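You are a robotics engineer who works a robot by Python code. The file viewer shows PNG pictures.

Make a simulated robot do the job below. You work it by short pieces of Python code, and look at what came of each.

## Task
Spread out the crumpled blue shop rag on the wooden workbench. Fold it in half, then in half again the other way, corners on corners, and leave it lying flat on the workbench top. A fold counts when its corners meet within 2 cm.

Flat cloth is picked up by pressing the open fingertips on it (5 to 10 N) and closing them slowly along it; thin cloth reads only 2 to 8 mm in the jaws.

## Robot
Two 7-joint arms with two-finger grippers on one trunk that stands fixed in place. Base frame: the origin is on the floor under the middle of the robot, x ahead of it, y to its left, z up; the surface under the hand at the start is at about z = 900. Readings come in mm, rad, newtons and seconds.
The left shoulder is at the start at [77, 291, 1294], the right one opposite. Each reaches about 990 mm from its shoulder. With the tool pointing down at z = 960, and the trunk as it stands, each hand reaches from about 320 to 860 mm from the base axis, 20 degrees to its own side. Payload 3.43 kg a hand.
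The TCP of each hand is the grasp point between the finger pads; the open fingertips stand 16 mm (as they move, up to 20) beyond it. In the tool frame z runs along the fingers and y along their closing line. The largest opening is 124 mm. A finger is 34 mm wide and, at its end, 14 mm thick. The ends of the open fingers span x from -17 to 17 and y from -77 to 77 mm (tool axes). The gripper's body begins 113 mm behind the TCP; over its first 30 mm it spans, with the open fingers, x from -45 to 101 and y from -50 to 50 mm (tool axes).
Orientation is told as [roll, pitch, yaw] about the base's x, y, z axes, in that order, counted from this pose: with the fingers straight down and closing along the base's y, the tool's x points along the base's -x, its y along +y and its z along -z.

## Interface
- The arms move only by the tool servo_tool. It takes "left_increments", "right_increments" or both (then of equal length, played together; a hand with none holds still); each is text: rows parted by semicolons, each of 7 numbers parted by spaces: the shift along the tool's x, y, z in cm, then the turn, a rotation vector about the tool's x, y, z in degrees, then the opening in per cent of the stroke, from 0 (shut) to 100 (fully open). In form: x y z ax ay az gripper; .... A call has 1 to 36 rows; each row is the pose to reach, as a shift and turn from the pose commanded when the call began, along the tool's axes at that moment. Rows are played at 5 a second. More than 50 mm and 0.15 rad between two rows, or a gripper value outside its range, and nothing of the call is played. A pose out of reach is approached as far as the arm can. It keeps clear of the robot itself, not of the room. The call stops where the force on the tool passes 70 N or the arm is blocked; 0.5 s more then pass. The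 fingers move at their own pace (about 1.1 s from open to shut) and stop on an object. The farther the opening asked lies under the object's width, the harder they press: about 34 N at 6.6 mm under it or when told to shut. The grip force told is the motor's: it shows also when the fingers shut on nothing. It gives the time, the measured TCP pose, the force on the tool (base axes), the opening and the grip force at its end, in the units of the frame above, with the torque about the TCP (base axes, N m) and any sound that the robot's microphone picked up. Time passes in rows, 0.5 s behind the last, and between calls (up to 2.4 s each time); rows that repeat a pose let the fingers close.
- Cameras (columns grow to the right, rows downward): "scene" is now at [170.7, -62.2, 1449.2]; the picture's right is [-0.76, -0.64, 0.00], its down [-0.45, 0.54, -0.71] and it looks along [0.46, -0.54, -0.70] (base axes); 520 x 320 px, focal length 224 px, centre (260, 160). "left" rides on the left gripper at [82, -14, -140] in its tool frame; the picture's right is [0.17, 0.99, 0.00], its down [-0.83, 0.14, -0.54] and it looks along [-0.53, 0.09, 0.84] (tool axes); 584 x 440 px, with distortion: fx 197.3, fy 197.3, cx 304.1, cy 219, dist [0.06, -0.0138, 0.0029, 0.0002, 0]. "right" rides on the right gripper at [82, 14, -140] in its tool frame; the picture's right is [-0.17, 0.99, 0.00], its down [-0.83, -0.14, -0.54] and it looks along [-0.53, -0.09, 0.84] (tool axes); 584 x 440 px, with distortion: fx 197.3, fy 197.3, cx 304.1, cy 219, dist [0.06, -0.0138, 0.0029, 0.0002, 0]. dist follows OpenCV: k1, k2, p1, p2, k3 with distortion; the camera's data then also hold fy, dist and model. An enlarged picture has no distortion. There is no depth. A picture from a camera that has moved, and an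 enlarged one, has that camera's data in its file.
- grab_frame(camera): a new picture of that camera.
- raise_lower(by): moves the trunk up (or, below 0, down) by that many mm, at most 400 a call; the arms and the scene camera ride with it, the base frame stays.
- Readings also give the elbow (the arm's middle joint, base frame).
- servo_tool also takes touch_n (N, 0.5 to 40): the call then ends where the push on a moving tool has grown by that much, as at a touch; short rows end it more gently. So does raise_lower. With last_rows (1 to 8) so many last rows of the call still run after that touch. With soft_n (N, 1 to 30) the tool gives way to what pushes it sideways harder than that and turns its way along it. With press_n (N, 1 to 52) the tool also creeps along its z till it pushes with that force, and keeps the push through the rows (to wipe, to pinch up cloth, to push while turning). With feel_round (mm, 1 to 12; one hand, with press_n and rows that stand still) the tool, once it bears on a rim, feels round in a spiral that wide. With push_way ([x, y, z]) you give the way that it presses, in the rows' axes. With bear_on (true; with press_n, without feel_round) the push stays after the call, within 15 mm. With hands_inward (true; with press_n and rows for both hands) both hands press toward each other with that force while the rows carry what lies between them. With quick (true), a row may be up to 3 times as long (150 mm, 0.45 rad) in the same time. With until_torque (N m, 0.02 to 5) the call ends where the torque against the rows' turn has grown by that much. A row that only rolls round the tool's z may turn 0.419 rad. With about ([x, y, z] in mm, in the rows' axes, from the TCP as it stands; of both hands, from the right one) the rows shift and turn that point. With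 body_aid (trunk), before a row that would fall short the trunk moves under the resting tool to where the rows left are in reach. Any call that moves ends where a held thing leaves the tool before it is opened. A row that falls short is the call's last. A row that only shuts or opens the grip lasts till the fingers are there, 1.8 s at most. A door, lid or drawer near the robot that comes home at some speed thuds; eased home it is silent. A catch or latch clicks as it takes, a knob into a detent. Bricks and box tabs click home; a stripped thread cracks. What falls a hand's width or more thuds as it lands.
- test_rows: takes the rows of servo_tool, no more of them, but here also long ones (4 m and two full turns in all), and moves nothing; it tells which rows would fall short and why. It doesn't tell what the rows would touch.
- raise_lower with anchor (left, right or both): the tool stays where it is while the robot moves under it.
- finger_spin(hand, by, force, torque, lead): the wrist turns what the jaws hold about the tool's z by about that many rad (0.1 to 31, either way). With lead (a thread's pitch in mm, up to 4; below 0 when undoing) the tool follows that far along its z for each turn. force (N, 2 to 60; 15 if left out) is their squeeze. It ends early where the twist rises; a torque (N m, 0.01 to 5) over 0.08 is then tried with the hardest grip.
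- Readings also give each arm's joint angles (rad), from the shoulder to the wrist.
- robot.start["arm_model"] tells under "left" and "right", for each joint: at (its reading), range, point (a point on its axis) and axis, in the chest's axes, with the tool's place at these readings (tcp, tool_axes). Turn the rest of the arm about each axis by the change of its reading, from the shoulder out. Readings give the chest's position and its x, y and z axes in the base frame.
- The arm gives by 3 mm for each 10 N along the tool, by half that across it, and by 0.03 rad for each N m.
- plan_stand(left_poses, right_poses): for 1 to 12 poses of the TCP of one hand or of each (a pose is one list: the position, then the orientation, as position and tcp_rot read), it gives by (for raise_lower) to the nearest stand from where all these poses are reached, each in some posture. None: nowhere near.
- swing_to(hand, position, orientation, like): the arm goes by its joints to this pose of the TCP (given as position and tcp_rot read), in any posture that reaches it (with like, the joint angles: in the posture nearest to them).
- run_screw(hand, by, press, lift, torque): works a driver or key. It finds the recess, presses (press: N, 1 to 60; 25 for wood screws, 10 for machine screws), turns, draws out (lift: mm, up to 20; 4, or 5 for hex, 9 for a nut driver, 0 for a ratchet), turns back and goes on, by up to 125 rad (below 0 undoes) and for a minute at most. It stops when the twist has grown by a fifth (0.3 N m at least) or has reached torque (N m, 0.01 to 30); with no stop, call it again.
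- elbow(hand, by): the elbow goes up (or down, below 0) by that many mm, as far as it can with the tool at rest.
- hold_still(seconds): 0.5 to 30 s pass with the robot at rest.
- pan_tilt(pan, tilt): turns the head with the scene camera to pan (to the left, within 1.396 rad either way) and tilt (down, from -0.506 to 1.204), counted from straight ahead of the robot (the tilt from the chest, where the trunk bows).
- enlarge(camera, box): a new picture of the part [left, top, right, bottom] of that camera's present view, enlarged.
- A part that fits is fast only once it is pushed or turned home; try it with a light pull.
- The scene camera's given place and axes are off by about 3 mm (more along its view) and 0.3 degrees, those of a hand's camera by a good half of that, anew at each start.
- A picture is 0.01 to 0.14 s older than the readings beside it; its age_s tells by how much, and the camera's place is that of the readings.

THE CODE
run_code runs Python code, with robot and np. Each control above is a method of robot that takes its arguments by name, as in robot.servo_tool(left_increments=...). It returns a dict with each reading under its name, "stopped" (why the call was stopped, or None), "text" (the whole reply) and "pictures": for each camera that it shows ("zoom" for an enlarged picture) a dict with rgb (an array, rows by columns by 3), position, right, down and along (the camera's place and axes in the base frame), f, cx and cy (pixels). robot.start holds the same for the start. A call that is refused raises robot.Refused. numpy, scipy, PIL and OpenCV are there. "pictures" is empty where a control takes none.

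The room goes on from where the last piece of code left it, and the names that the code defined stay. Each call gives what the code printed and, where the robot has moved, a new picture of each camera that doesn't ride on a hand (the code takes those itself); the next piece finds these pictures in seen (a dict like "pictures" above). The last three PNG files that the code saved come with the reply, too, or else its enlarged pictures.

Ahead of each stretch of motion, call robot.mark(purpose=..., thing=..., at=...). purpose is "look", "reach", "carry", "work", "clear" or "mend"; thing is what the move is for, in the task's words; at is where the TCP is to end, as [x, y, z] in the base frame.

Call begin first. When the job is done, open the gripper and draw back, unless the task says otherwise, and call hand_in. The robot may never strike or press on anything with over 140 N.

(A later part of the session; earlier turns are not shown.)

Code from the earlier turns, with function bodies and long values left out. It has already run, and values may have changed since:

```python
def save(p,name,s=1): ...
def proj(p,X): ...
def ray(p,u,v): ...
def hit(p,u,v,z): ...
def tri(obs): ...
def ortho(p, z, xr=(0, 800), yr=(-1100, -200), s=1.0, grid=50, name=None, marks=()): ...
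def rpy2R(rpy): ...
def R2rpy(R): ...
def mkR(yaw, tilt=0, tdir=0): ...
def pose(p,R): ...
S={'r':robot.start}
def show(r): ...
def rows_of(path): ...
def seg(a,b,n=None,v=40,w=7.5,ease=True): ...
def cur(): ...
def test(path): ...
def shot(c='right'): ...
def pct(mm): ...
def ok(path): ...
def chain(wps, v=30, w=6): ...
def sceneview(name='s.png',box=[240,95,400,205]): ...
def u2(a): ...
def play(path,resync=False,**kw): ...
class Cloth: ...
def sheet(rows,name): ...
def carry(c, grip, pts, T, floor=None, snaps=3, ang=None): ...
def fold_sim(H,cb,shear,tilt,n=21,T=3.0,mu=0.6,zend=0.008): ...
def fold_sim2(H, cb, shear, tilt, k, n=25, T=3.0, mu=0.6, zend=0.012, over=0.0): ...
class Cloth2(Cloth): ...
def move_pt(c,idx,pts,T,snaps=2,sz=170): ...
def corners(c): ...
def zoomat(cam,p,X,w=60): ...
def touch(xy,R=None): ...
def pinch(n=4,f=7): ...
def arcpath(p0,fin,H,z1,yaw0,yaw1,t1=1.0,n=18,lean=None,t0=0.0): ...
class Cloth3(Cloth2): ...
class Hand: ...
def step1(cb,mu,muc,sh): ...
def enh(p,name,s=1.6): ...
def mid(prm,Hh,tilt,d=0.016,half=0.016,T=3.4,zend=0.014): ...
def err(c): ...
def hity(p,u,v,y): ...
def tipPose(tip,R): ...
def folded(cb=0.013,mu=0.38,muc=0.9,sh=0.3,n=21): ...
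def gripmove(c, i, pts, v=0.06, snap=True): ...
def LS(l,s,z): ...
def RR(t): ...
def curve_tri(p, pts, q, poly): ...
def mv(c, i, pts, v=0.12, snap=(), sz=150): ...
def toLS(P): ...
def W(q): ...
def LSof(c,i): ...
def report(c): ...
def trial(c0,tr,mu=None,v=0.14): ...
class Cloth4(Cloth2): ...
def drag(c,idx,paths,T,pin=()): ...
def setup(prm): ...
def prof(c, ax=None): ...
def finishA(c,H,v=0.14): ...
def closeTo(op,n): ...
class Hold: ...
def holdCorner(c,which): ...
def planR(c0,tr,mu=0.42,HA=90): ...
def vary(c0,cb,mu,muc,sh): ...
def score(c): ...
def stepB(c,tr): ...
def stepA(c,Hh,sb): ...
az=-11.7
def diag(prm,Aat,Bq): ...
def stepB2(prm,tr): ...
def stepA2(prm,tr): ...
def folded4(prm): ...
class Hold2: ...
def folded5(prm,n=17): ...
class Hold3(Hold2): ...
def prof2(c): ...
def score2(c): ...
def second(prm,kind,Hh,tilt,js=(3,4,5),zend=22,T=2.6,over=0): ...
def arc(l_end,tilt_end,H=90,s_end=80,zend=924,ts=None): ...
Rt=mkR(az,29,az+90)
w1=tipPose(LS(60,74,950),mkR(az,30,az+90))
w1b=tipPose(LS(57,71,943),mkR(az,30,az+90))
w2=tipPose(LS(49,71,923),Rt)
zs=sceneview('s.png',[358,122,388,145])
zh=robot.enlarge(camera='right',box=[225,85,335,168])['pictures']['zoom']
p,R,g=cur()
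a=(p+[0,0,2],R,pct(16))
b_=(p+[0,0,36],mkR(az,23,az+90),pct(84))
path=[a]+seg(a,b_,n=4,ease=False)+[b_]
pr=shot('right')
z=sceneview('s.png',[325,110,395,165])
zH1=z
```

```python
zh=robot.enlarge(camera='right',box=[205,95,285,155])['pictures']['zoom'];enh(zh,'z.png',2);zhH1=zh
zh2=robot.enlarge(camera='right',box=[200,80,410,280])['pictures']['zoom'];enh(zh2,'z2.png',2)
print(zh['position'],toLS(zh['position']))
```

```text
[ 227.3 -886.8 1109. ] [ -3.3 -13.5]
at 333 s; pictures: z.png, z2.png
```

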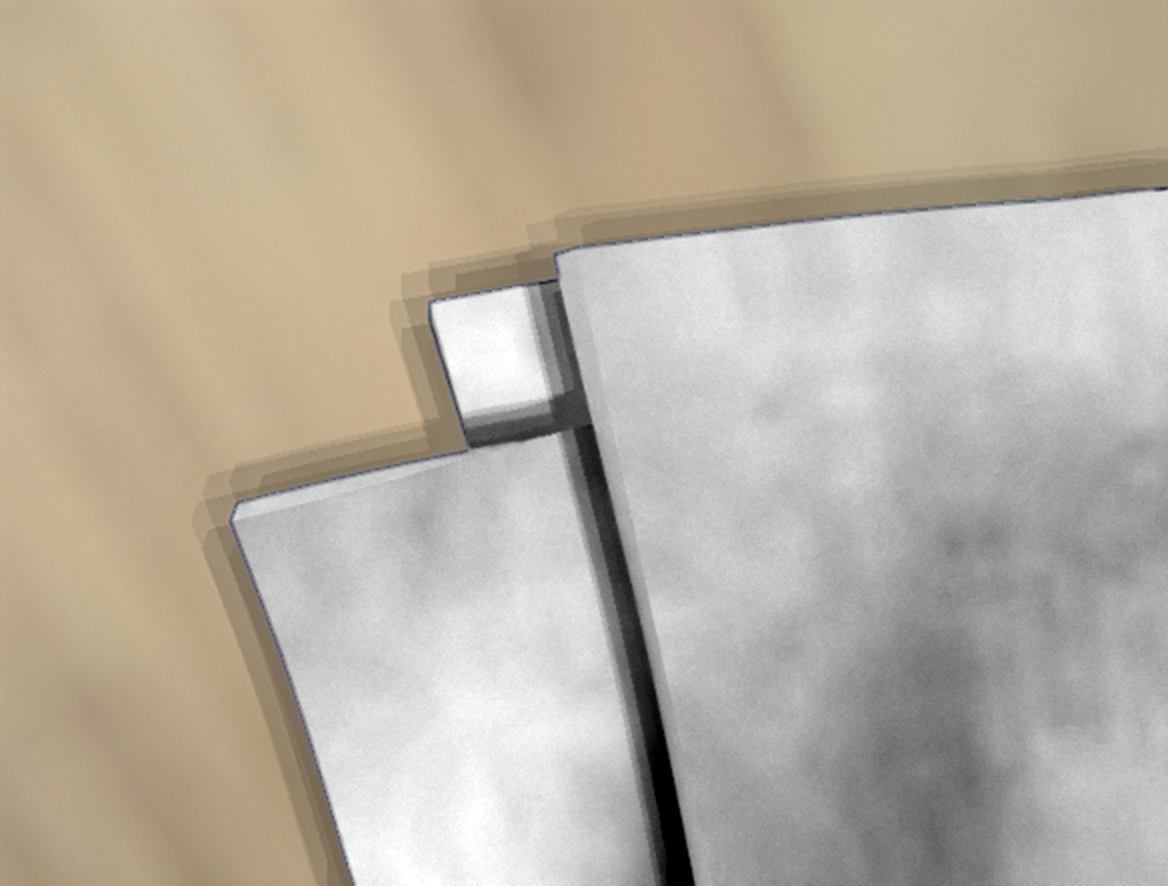

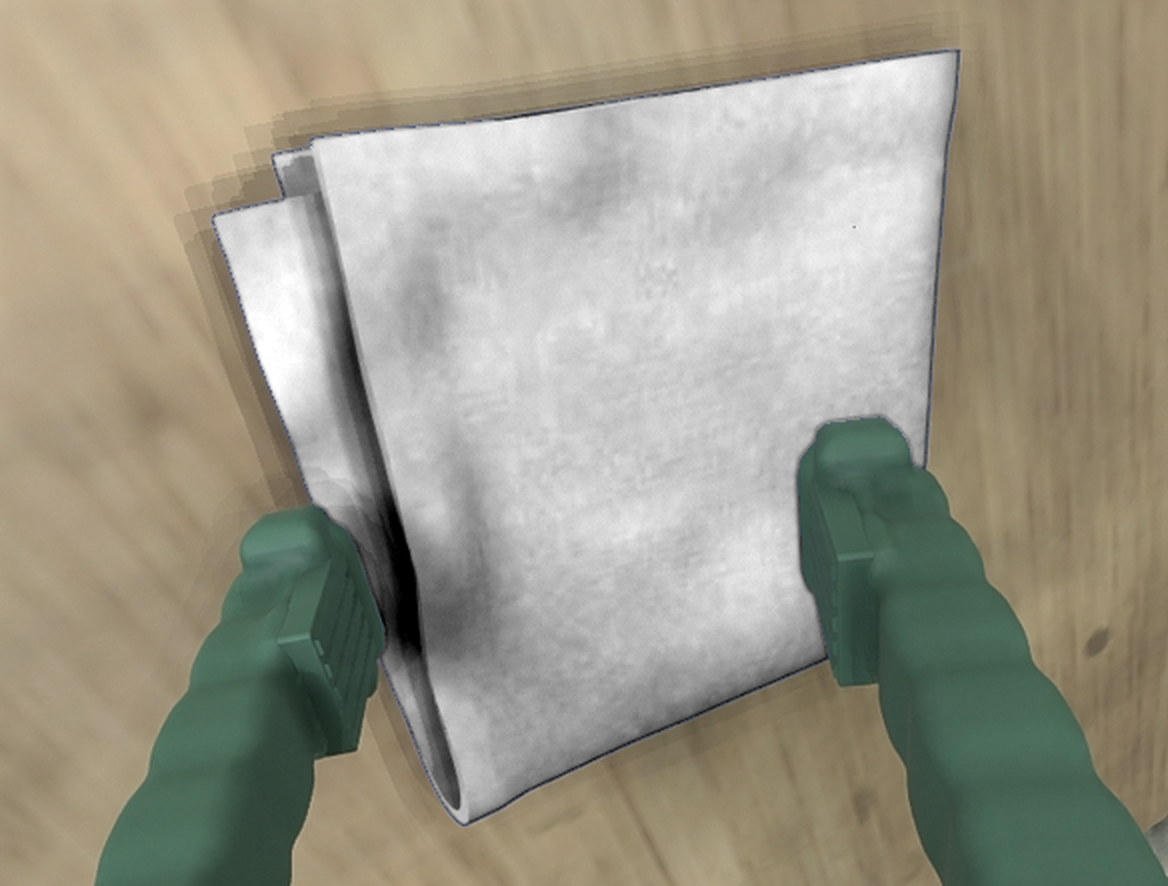

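```python
for nm,uv,hs in [('A',(235,512),(904,910,916)),('B',(430,306),(903,907)),('D',(562,252),(914,920,926))]:
    print(nm,[(h,toLS(hit(zh,uv[0]/2,uv[1]/2,h)).tolist()) for h in hs])
for nm,uv,hs in [('fold open side',(959,51),(908,914)),('tube end',(465,824),(925,935,945))]:
    print(nm,[(h,toLS(hit(zh2,uv[0]/2,uv[1]/2,h)).tolist()) for h in hs])
X,res=tri([(zH1,449/2,45/2),(zh2,466/2,822/2)]);print('tube',toLS(X),X[2],res)
# height of the fold: outline from the scene camera
for uv in [(115,245),(250,340),(440,483)]: print([(h,toLS(hit(zH1,uv[0]/2,uv[1]/2,h)).tolist()) for h in (903,908,914)])
```

```text
A [(904, [0.7, 2.7]), (910, [0.6, 2.2]), (916, [0.4, 1.8])]
B [(903, [15.5, -5.6]), (907, [15.1, -5.8])]
D [(914, [22.5, -7.3]), (920, [21.7, -7.5]), (926, [21.0, -7.7])]
fold open side [(908, [181.2, 2.8]), (914, [175.6, 2.3])]
tube end [(925, [8.6, 158.5]), (935, [8.0, 149.2]), (945, [7.3, 139.8])]
tube [  8.2 143.1] 939.1536278483941 [array([-0.6, -1.7]), array([-0.7, -2.5])]
[(903, [148.0, 165.0]), (908, [153.9, 161.3]), (914, [161.0, 156.9])]
[(903, [152.9, 104.2]), (908, [158.7, 101.1]), (914, [165.7, 97.3])]
[(903, [162.7, 23.9]), (908, [168.4, 21.5]), (914, [175.4, 18.7])]
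at 333 s; pictures: none, as the robot has not moved
```

```python
bd=az+225;b=u2(bd);RD=mkR(bd+90-360)
Dp=np.array(LS(21.7,-7.5,920))
tgt=np.r_[Dp[:2]-8*b,968]
robot.mark(purpose='reach',thing='blue shop rag: top corner',at=[float(tgt[0]),float(tgt[1]),933.])
path=seg(cur(),(tgt,RD,pct(50)),v=22,w=6);print(len(path));test(path)
r=play(path)
pr=shot('right');save(pr,'r.png',2);pH2=pr
zh=zoomat('right',pr,LS(14,0,912),w=90);enh(zh,'z.png',2);zhH2=zh
zf=zoomat('right',pr,LS(150,5,912),w=120);enh(zf,'z2.png',2);zfH2=zf
```

```text
11
TEST every row is in reach
t 336.1 pos [243.8, -859.0, 968.4] rot [  0.1  -0.2 -56.9] F [0.2, -0.2, 0.4] open 50.3 grip 0.0 stopped None
  q [0.915, 1.885, -0.986, 1.311, -1.115, 0.408, 2.185] elbow [53.7, -665.4, 1385.3] chest [60.2, 1.6, 1301.3]
   ["right joints allow a turn about the tool's z of: [0.873, -6.283]"]
at 336 s; pictures: scene, r.png, z.png, z2.png
```

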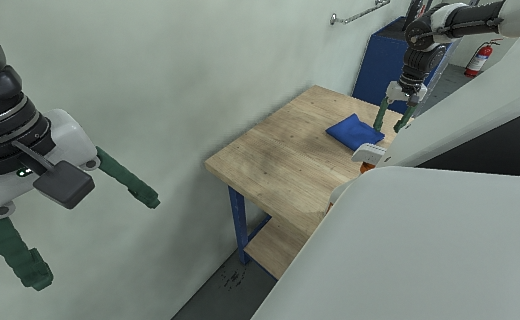

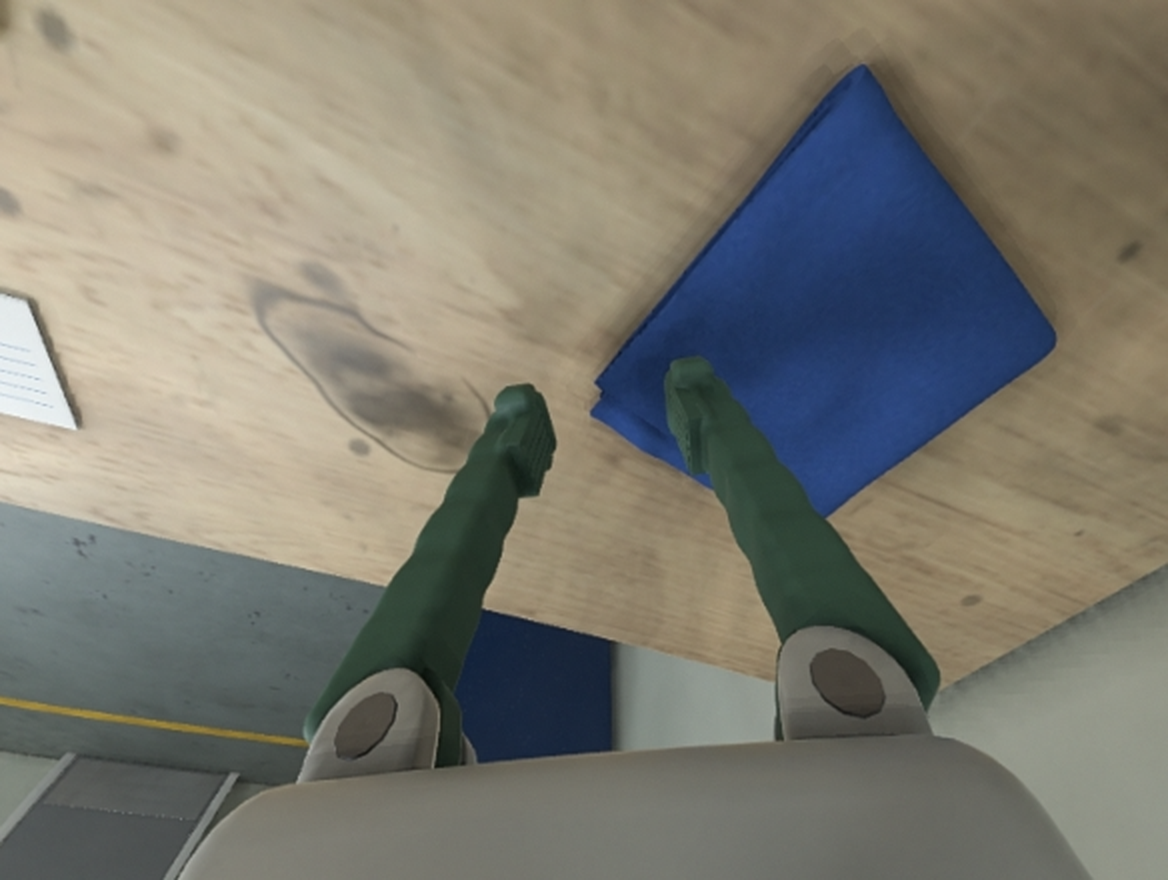

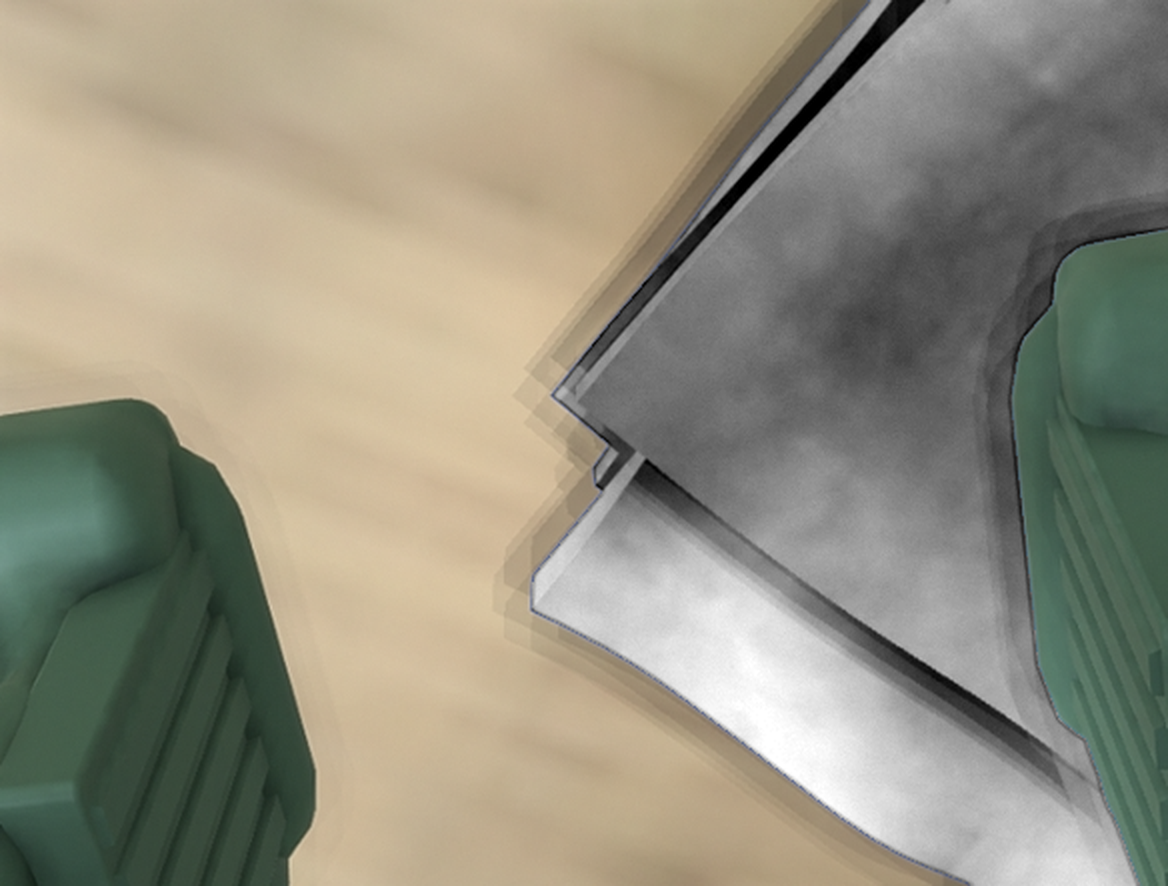

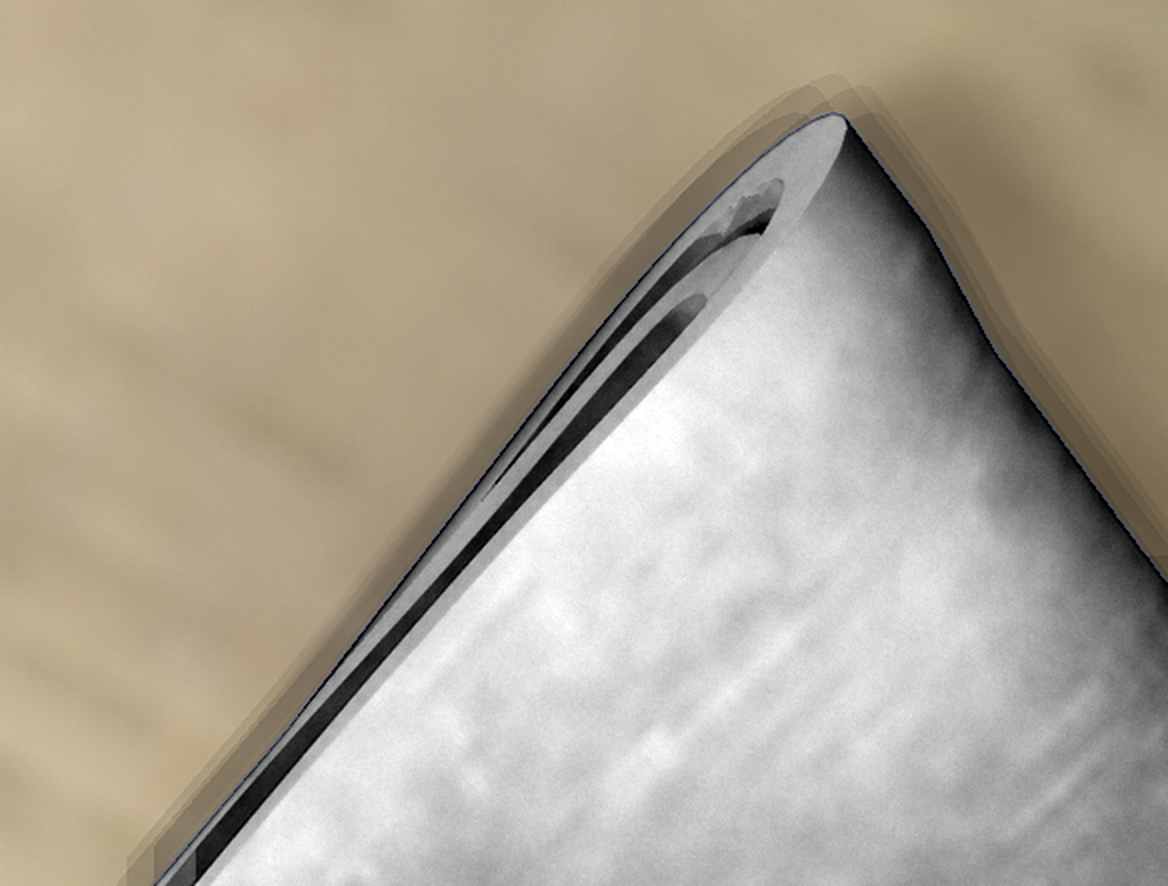

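```python
zs=sceneview('s.png',[364,122,394,145]);enh(zs,'e.png',2);zsH2=zs
K={}
for nm,a,b_ in [('A',(235,512),(533,590)),('B',(430,306),(555,396)),('D',(562,252),(574,400))]:
    X,res=tri([(zhH1,a[0]/2,a[1]/2),(zhH2,b_[0]/2,b_[1]/2)]);K[nm]=X;print(nm,toLS(X),X[2].round(1),res)
print('C',toLS(hit(zhH2,595/2,473/2,902)),toLS(zhH2['position']),zhH2['position'][2])
for nm,uv in [('outer',(820,140)),('inner',(730,260))]: print(nm,[(h,toLS(hit(zfH2,uv[0]/2,uv[1]/2,h)).tolist()) for h in (908,914)])
```

```text
A [0.7 2.6] 912.7 [array([4., 5.]), array([-3.7, -0.9])]
B [15.2 -5.2] 908.7 [array([4.2, 5.8]), array([-4.3, -1.1])]
D [21.6 -7. ] 923.0 [array([3.7, 5.3]), array([-3.9, -1. ])]
C [8.7 4.1] [ 94.7 -50.7] 1105.7
outer [(908, [172.8, 5.4]), (914, [170.4, 3.7])]
inner [(908, [164.5, 5.6]), (914, [162.3, 3.9])]
at 336 s; pictures: s.png, e.png
```

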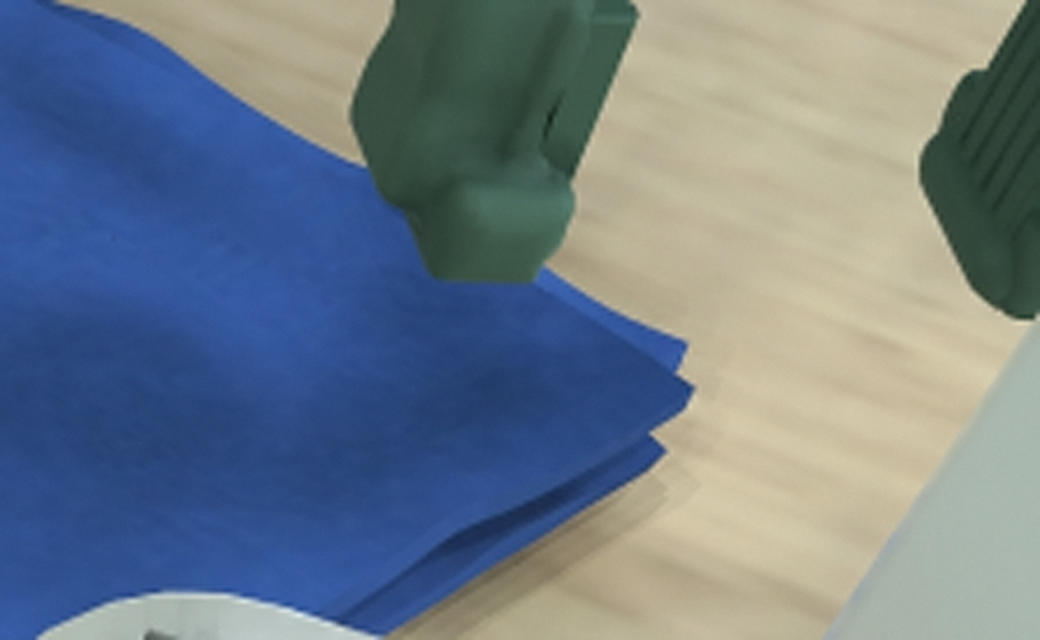

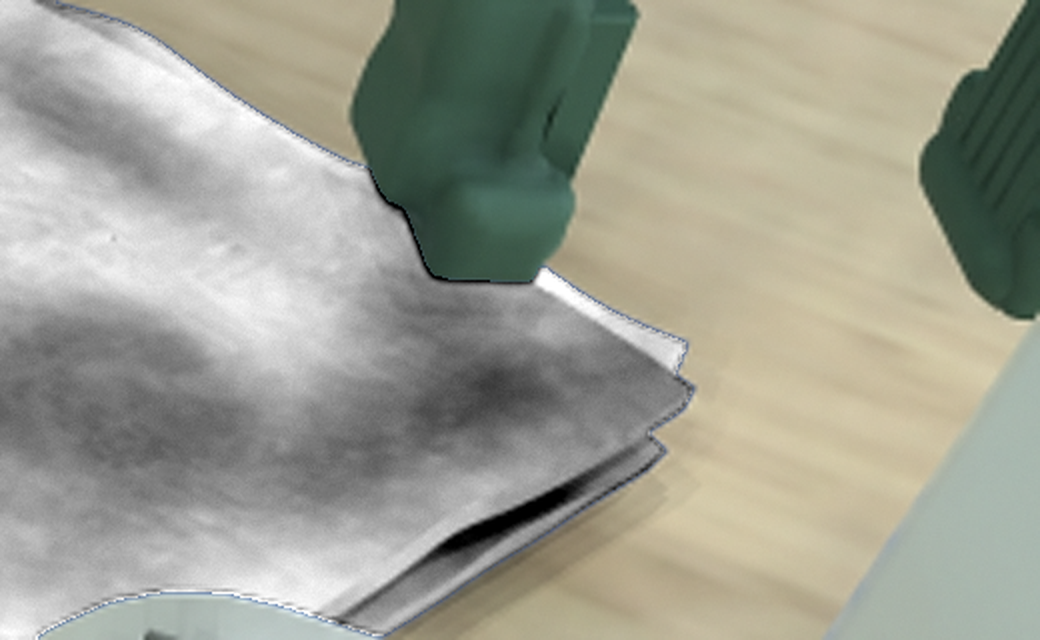

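```python
Dh=hit(zhH2,574/2,400/2,921);print(Dh,toLS(Dh))
xy=Dh[:2]-8*b
p,R,g=cur();g2=pct(46)
r=play(seg(cur(),(np.r_[xy,941],R,g2),n=3))
r=play(seg(cur(),(np.r_[xy,929],R,g2),n=4,ease=False),touch_n=1.5)
pr=shot('right')
zh=zoomat('right',pr,LS(20,2,914),w=110);enh(zh,'z.png',2)
zs=sceneview('s.png',[364,122,394,145])
```

```text
[ 239.63286418 -864.49939024  921.        ] [21. -6.]
t 336.9 pos [244.7, -858.9, 941.3] rot [  0.1  -0.1 -56.9] F [-0.4, -0.5, -0.9] open 46.3 grip 0.0 stopped None
  q [0.918, 1.847, -1.028, 1.293, -1.072, 0.393, 2.196] elbow [59.9, -668.2, 1370.9] chest [60.4, 1.2, 1301.3]
   ["right joints allow a turn about the tool's z of: [0.873, -6.283]"]
t 338.3 pos [245.0, -860.0, 933.8] rot [  0.1  -0.2 -56.9] F [-0.5, -1.0, 1.4] open 45.8 grip 0.1 stopped stopped in row 4 (right hand): the force on the tool changed by as much as was asked; the commanded pose now lies on the row's line, as far along as the tool got
  q [0.92, 1.838, -1.042, 1.293, -1.054, 0.389, 2.199] elbow [61.0, -667.1, 1365.9] chest [60.2, 1.5, 1301.3]
   ["right joints allow a turn about the tool's z of: [0.873, -6.283]", "stopped in row 4 (right hand): the force on the tool changed by as much as was asked; the commanded pose now lies on the row's line, as far along as the tool got"]
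at 338 s; pictures: scene, z.png, s.png
```

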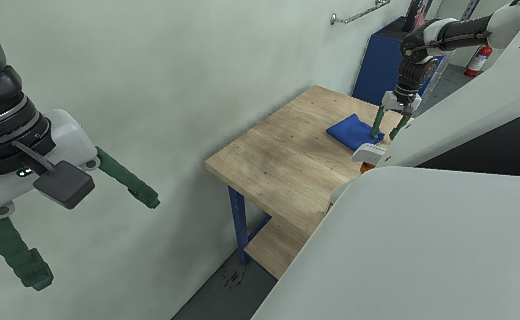

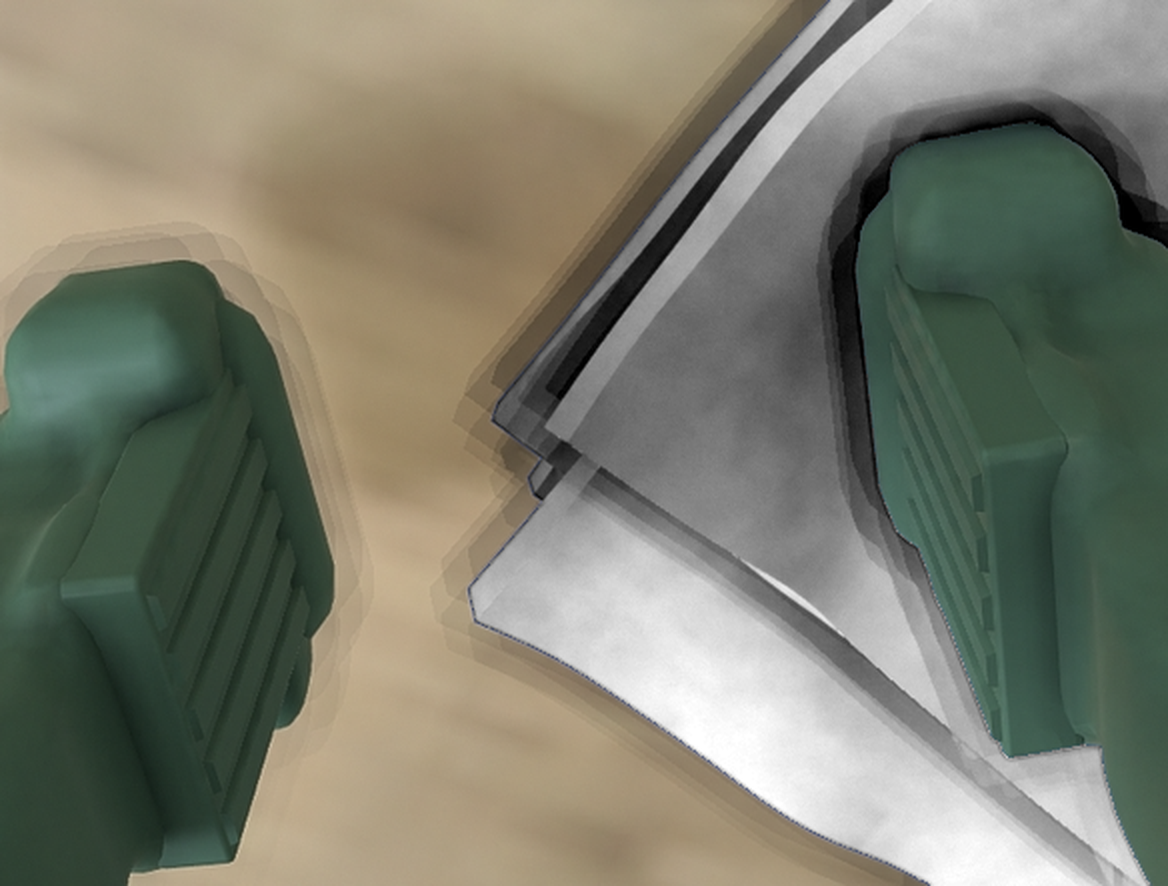

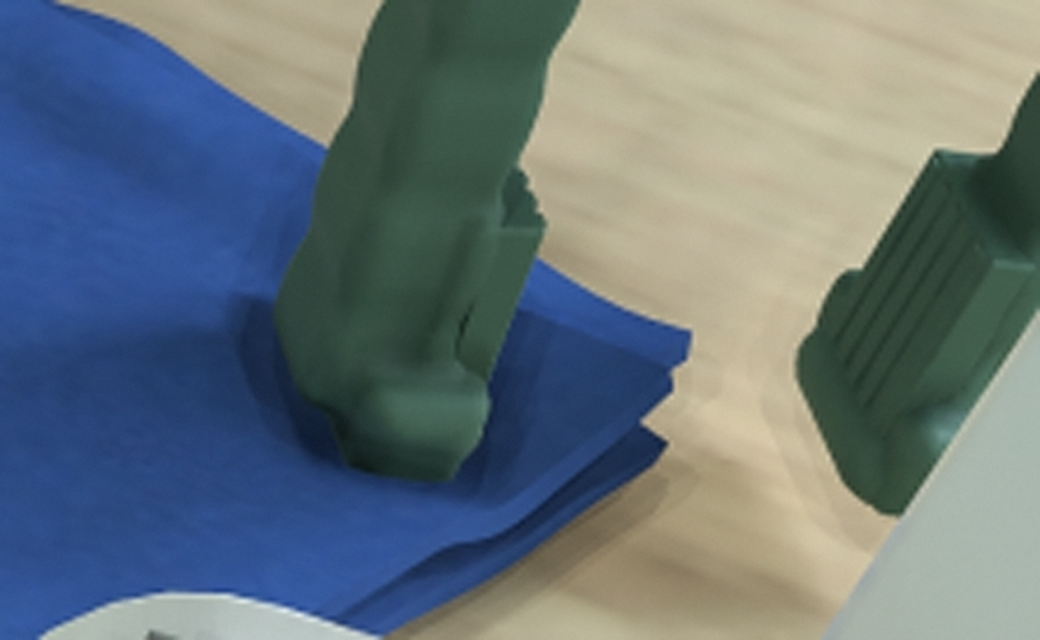

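```python
for nm,a,b_ in [('A',(690,345),(472,603)),('B',(666,447),(495,412)),('D',(672,378),(552,425))]:
    X,res=tri([(zs,a[0]/2,a[1]/2),(zh,b_[0]/2,b_[1]/2)]);K[nm]=X;print(nm,toLS(X),X[2].round(1),res)
print('before')
for nm,a,b_ in [('A',(686,356),(533,590)),('B',(664,454),(555,396)),('D',(692,394),(574,400))]:
    X,res=tri([(zsH2,a[0]/2,a[1]/2),(zhH2,b_[0]/2,b_[1]/2)]);print(nm,toLS(X),X[2].round(1),res)
print(cur()[0],toLS(cur()[0]))
```

```text
A [1.4 1.6] 914.5 [array([-2.1, -1.4]), array([-3.4, -2. ])]
B [16.  -5.9] 908.6 [array([-2. , -1.1]), array([-3.1, -1.6])]
D [25.4 -5.7] 924.9 [array([-0.9, -0.5]), array([-1.7, -0.9])]
before
A [0.7 2.2] 912.3 [array([-3.9, -2.6]), array([-6.1, -3.2])]
B [14.5 -5.1] 906.6 [array([-3.9, -2.4]), array([-6., -3.])]
D [21. -7.] 921.3 [array([-3.3, -2.1]), array([-5.4, -2.7])]
[ 246.31932307 -860.1072077   933.38      ] [26.7 -0.3]
at 338 s; pictures: none, as the robot has not moved
```

```python
p,R,g=cur();yawD=bd+90-360
b3=np.r_[b,0];rear=p-b3*(23+7)+[0,0,-19.7]
def pinPose(op,th,cmd=None):
    Rt=mkR(yawD,th,bd);c_=b3*np.cos(np.radians(th))+np.array([0,0,np.sin(np.radians(th))])
    return (rear+c_*(op/2+7)-19.7*Rt[:,2],Rt,pct(op if cmd is None else cmd))
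path=[pinPose(45,3.5),pinPose(41,6.5),pinPose(34,6.5),pinPose(26,6.5),pinPose(18,6),pinPose(10,5),pinPose(4,4,0),pinPose(2.5,3,0),pinPose(2.5,3,0)]
robot.mark(purpose='work',thing='blue shop rag: pinch the top corner',at=[float(v) for v in path[-1][0]])
r=play(path)
l0,s0=toLS(cur()[0]+20*cur()[1][:,2]);print(l0,s0)
if 1.2<r['right_opening']<5.5:
    w=[tipPose(LS(l0-1,s0+2,936),RD),tipPose(LS(l0-9,s0+7,938),RD),tipPose(LS(l0-15,s0+8,923),RD)]
    robot.mark(purpose='work',thing='blue shop rag: draw the top corner onto the others',at=[float(v) for v in w[-1][0]])
    r=play(chain(w,v=9,w=3))
pr=shot('right');save(pr,'r.png',2)
zh=zoomat('right',pr,LS(20,10,914),w=130);enh(zh,'z.png',2)
zs=sceneview('s.png',[358,117,398,148])
```

```text
t 340.5 pos [264.1, -845.7, 933.3] rot [ -3.2   0.1 -56.9] F [-0.3, 0.1, 1.2] open 2.4 grip 11.5 stopped None
  q [0.871, 1.796, -0.901, 1.311, -1.166, 0.283, 2.227] elbow [72.1, -669.8, 1353.0] chest [60.3, 1.4, 1301.3]
   ["right joints allow a turn about the tool's z of: [0.873, -6.283]"]
42.0 15.1
t 342.4 pos [267.6, -862.3, 942.4] rot [ -0.1  -0.1 -56.8] F [0.4, 0.2, -0.4] open 2.4 grip 11.2 stopped None
  q [0.85, 1.787, -0.873, 1.21, -1.168, 0.358, 2.147] elbow [77.3, -671.2, 1353.0] chest [60.4, 1.3, 1301.3]
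   ["right joints allow a turn about the tool's z of: [0.873, -6.283]"]
at 342 s; pictures: scene, r.png, z.png, s.png
```

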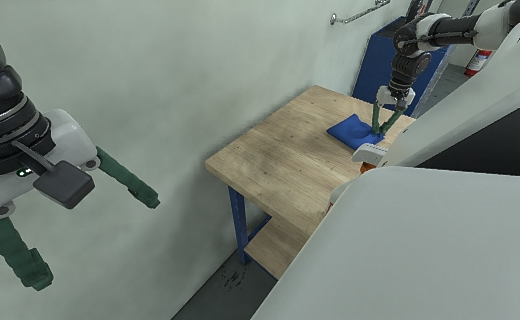

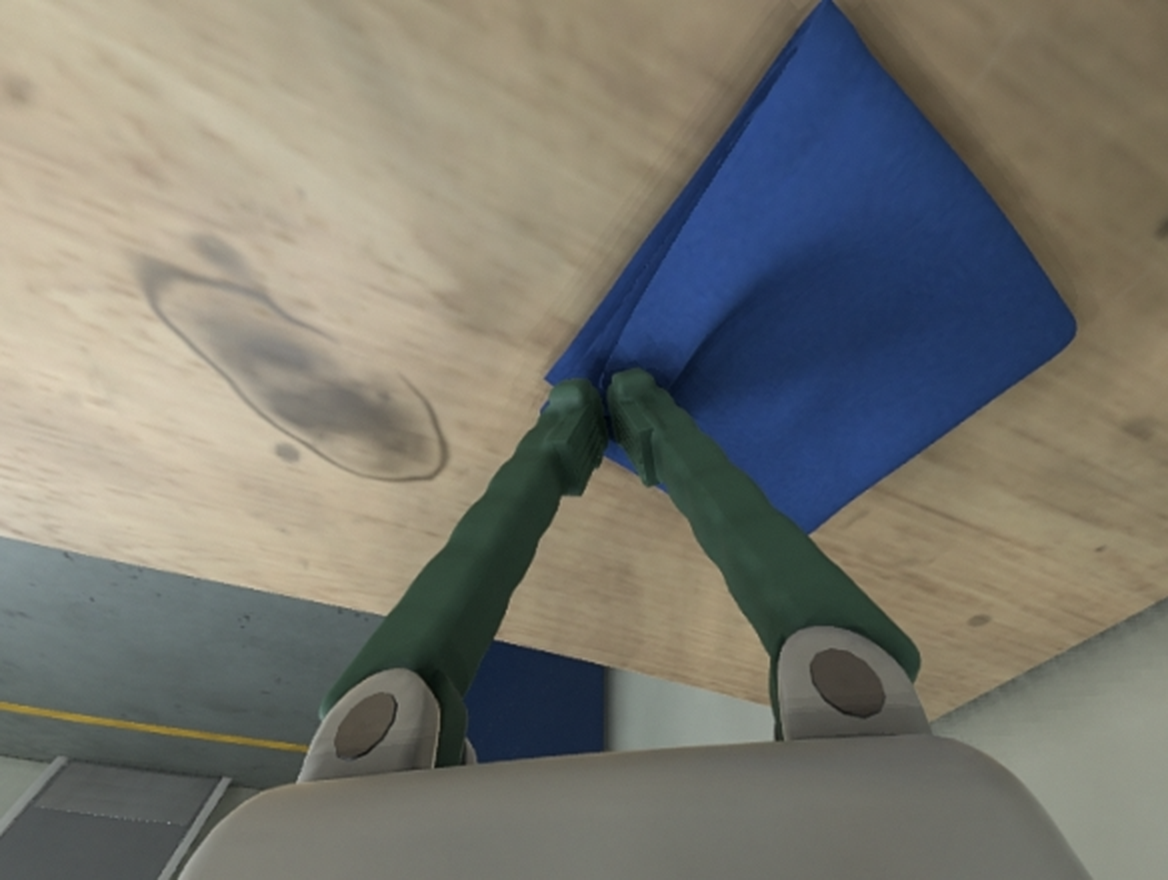

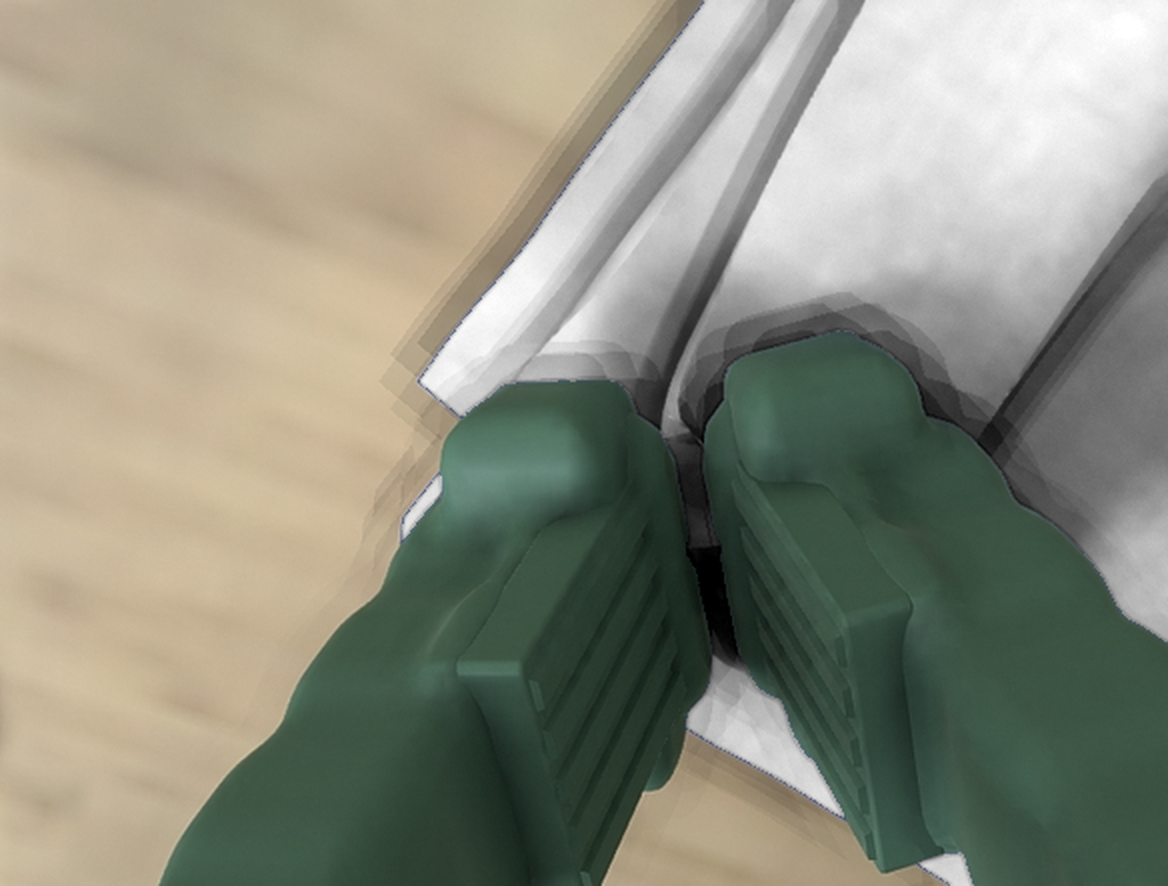

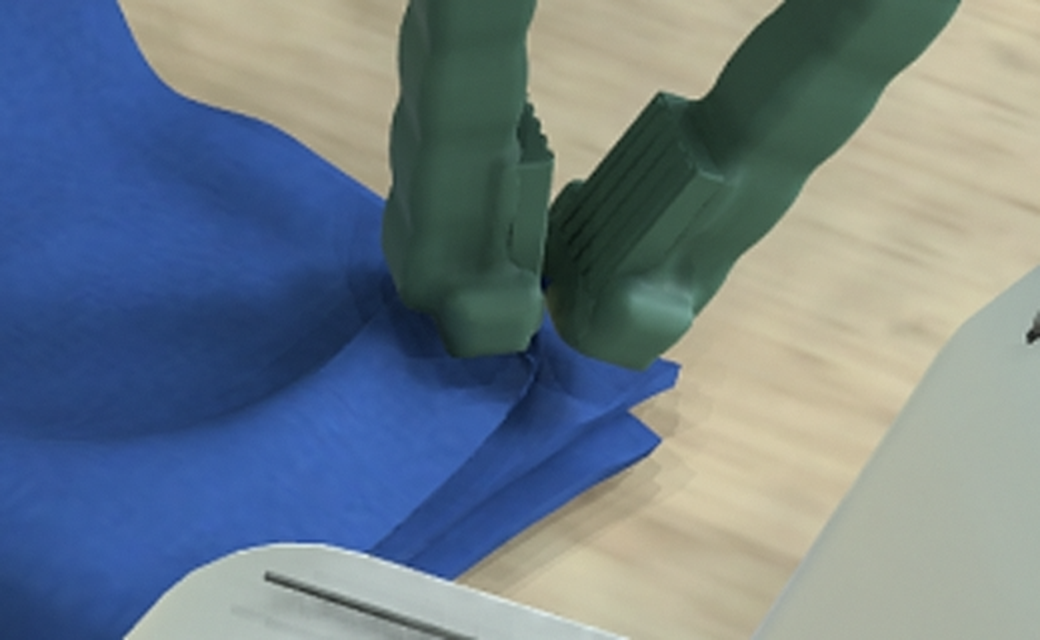

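```python
X,res=tri([(zs,660/2,442/2),(zh,421/2,381/2)]);print('B',toLS(X),X[2].round(1),res);Bn=X
X,res=tri([(zs,679/2,374/2),(zh,402/2,533/2)]);print('A',toLS(X),X[2].round(1),res);An=X
print('hand only B',toLS(hit(zh,421/2,381/2,905)),'A',toLS(hit(zh,402/2,533/2,911)))
print('D edge',[toLS(hit(zh,u/2,v/2,h)).tolist() for u,v,h in [(670,420,923),(700,320,921),(860,10,919)]])
print('tip',toLS(S['r']['right_position']))
zf=robot.enlarge(camera='right',box=[340,0,460,90])['pictures']['zoom'];enh(zf,'z2.png',2)
ortho(pr,912,xr=(200,500),yr=(-950,-650),s=3,name='o.png')
```

```text
B [13.1 -7.3] 906.2 [array([-1.7, -0.6]), array([-2.7, -0.8])]
A [-1.6 -0.5] 910.7 [array([-2. , -0.7]), array([-3.2, -1. ])]
hand only B [12.7 -6.6] A [-1.2  0.1]
D edge [[31.6, 13.2], [41.1, 10.1], [72.2, 5.3]]
tip [28.8 21. ]
at 342 s; pictures: z2.png, o.png
```

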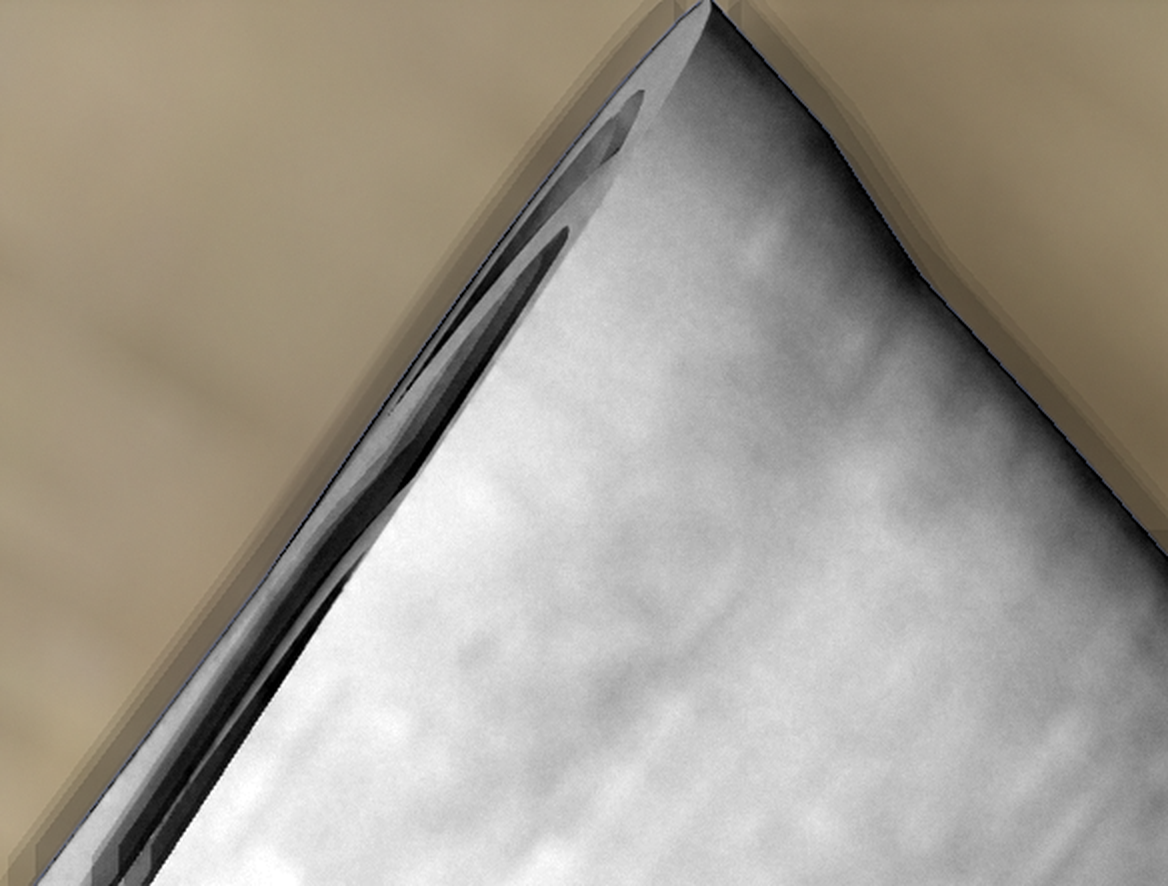

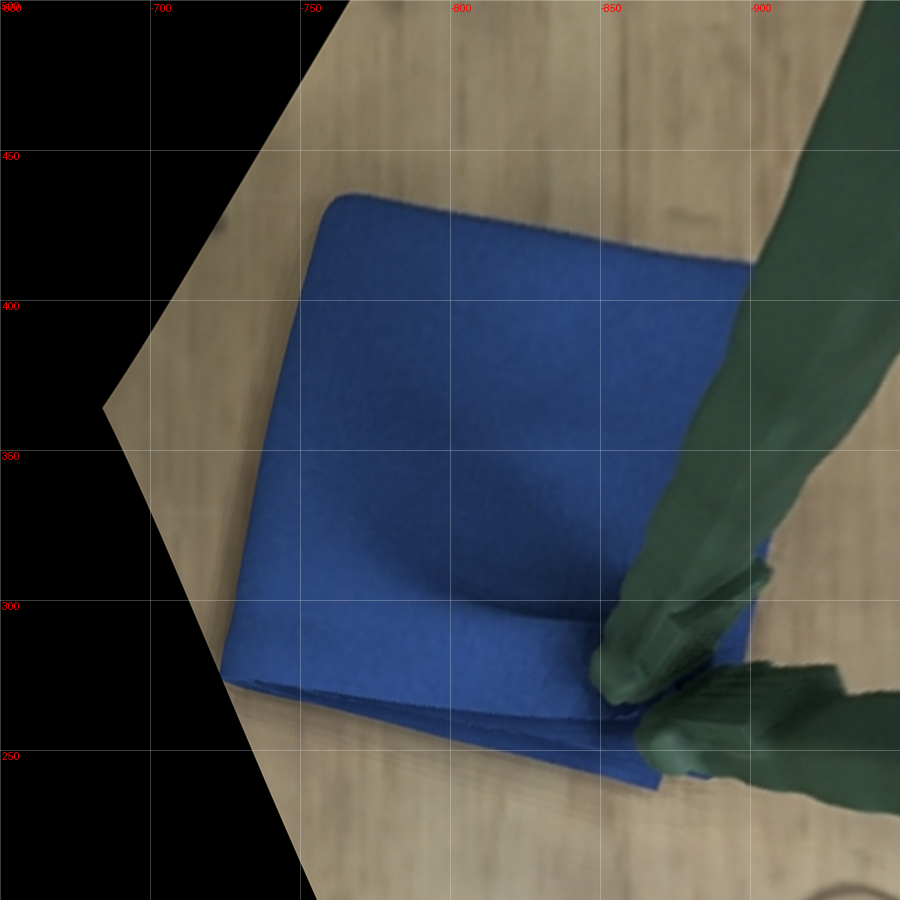

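```python
w=[tipPose(LS(25,13,935),RD),tipPose(LS(16,6,935),RD),tipPose(LS(13,6,921),RD)]
robot.mark(purpose='work',thing='blue shop rag: draw the top corner onto the others',at=[float(v) for v in w[-1][0]])
r=play(chain(w,v=9,w=3))
pr=shot('right');save(pr,'r.png',2)
zh=zoomat('right',pr,LS(14,4,914),w=130);enh(zh,'z.png',2)
zs=sceneview('s.png',[358,117,398,148])
```

```text
t 344.2 pos [249.2, -873.0, 940.6] rot [ -0.1  -0.1 -56.8] F [-0.4, -0.2, 0.1] open 2.4 grip 11.1 stopped None
  q [0.867, 1.808, -0.958, 1.197, -1.114, 0.403, 2.129] elbow [71.5, -669.9, 1357.3] chest [60.4, 1.3, 1301.3]
   ["right joints allow a turn about the tool's z of: [0.873, -6.283]"]
at 345 s; pictures: scene, r.png, z.png, s.png
```

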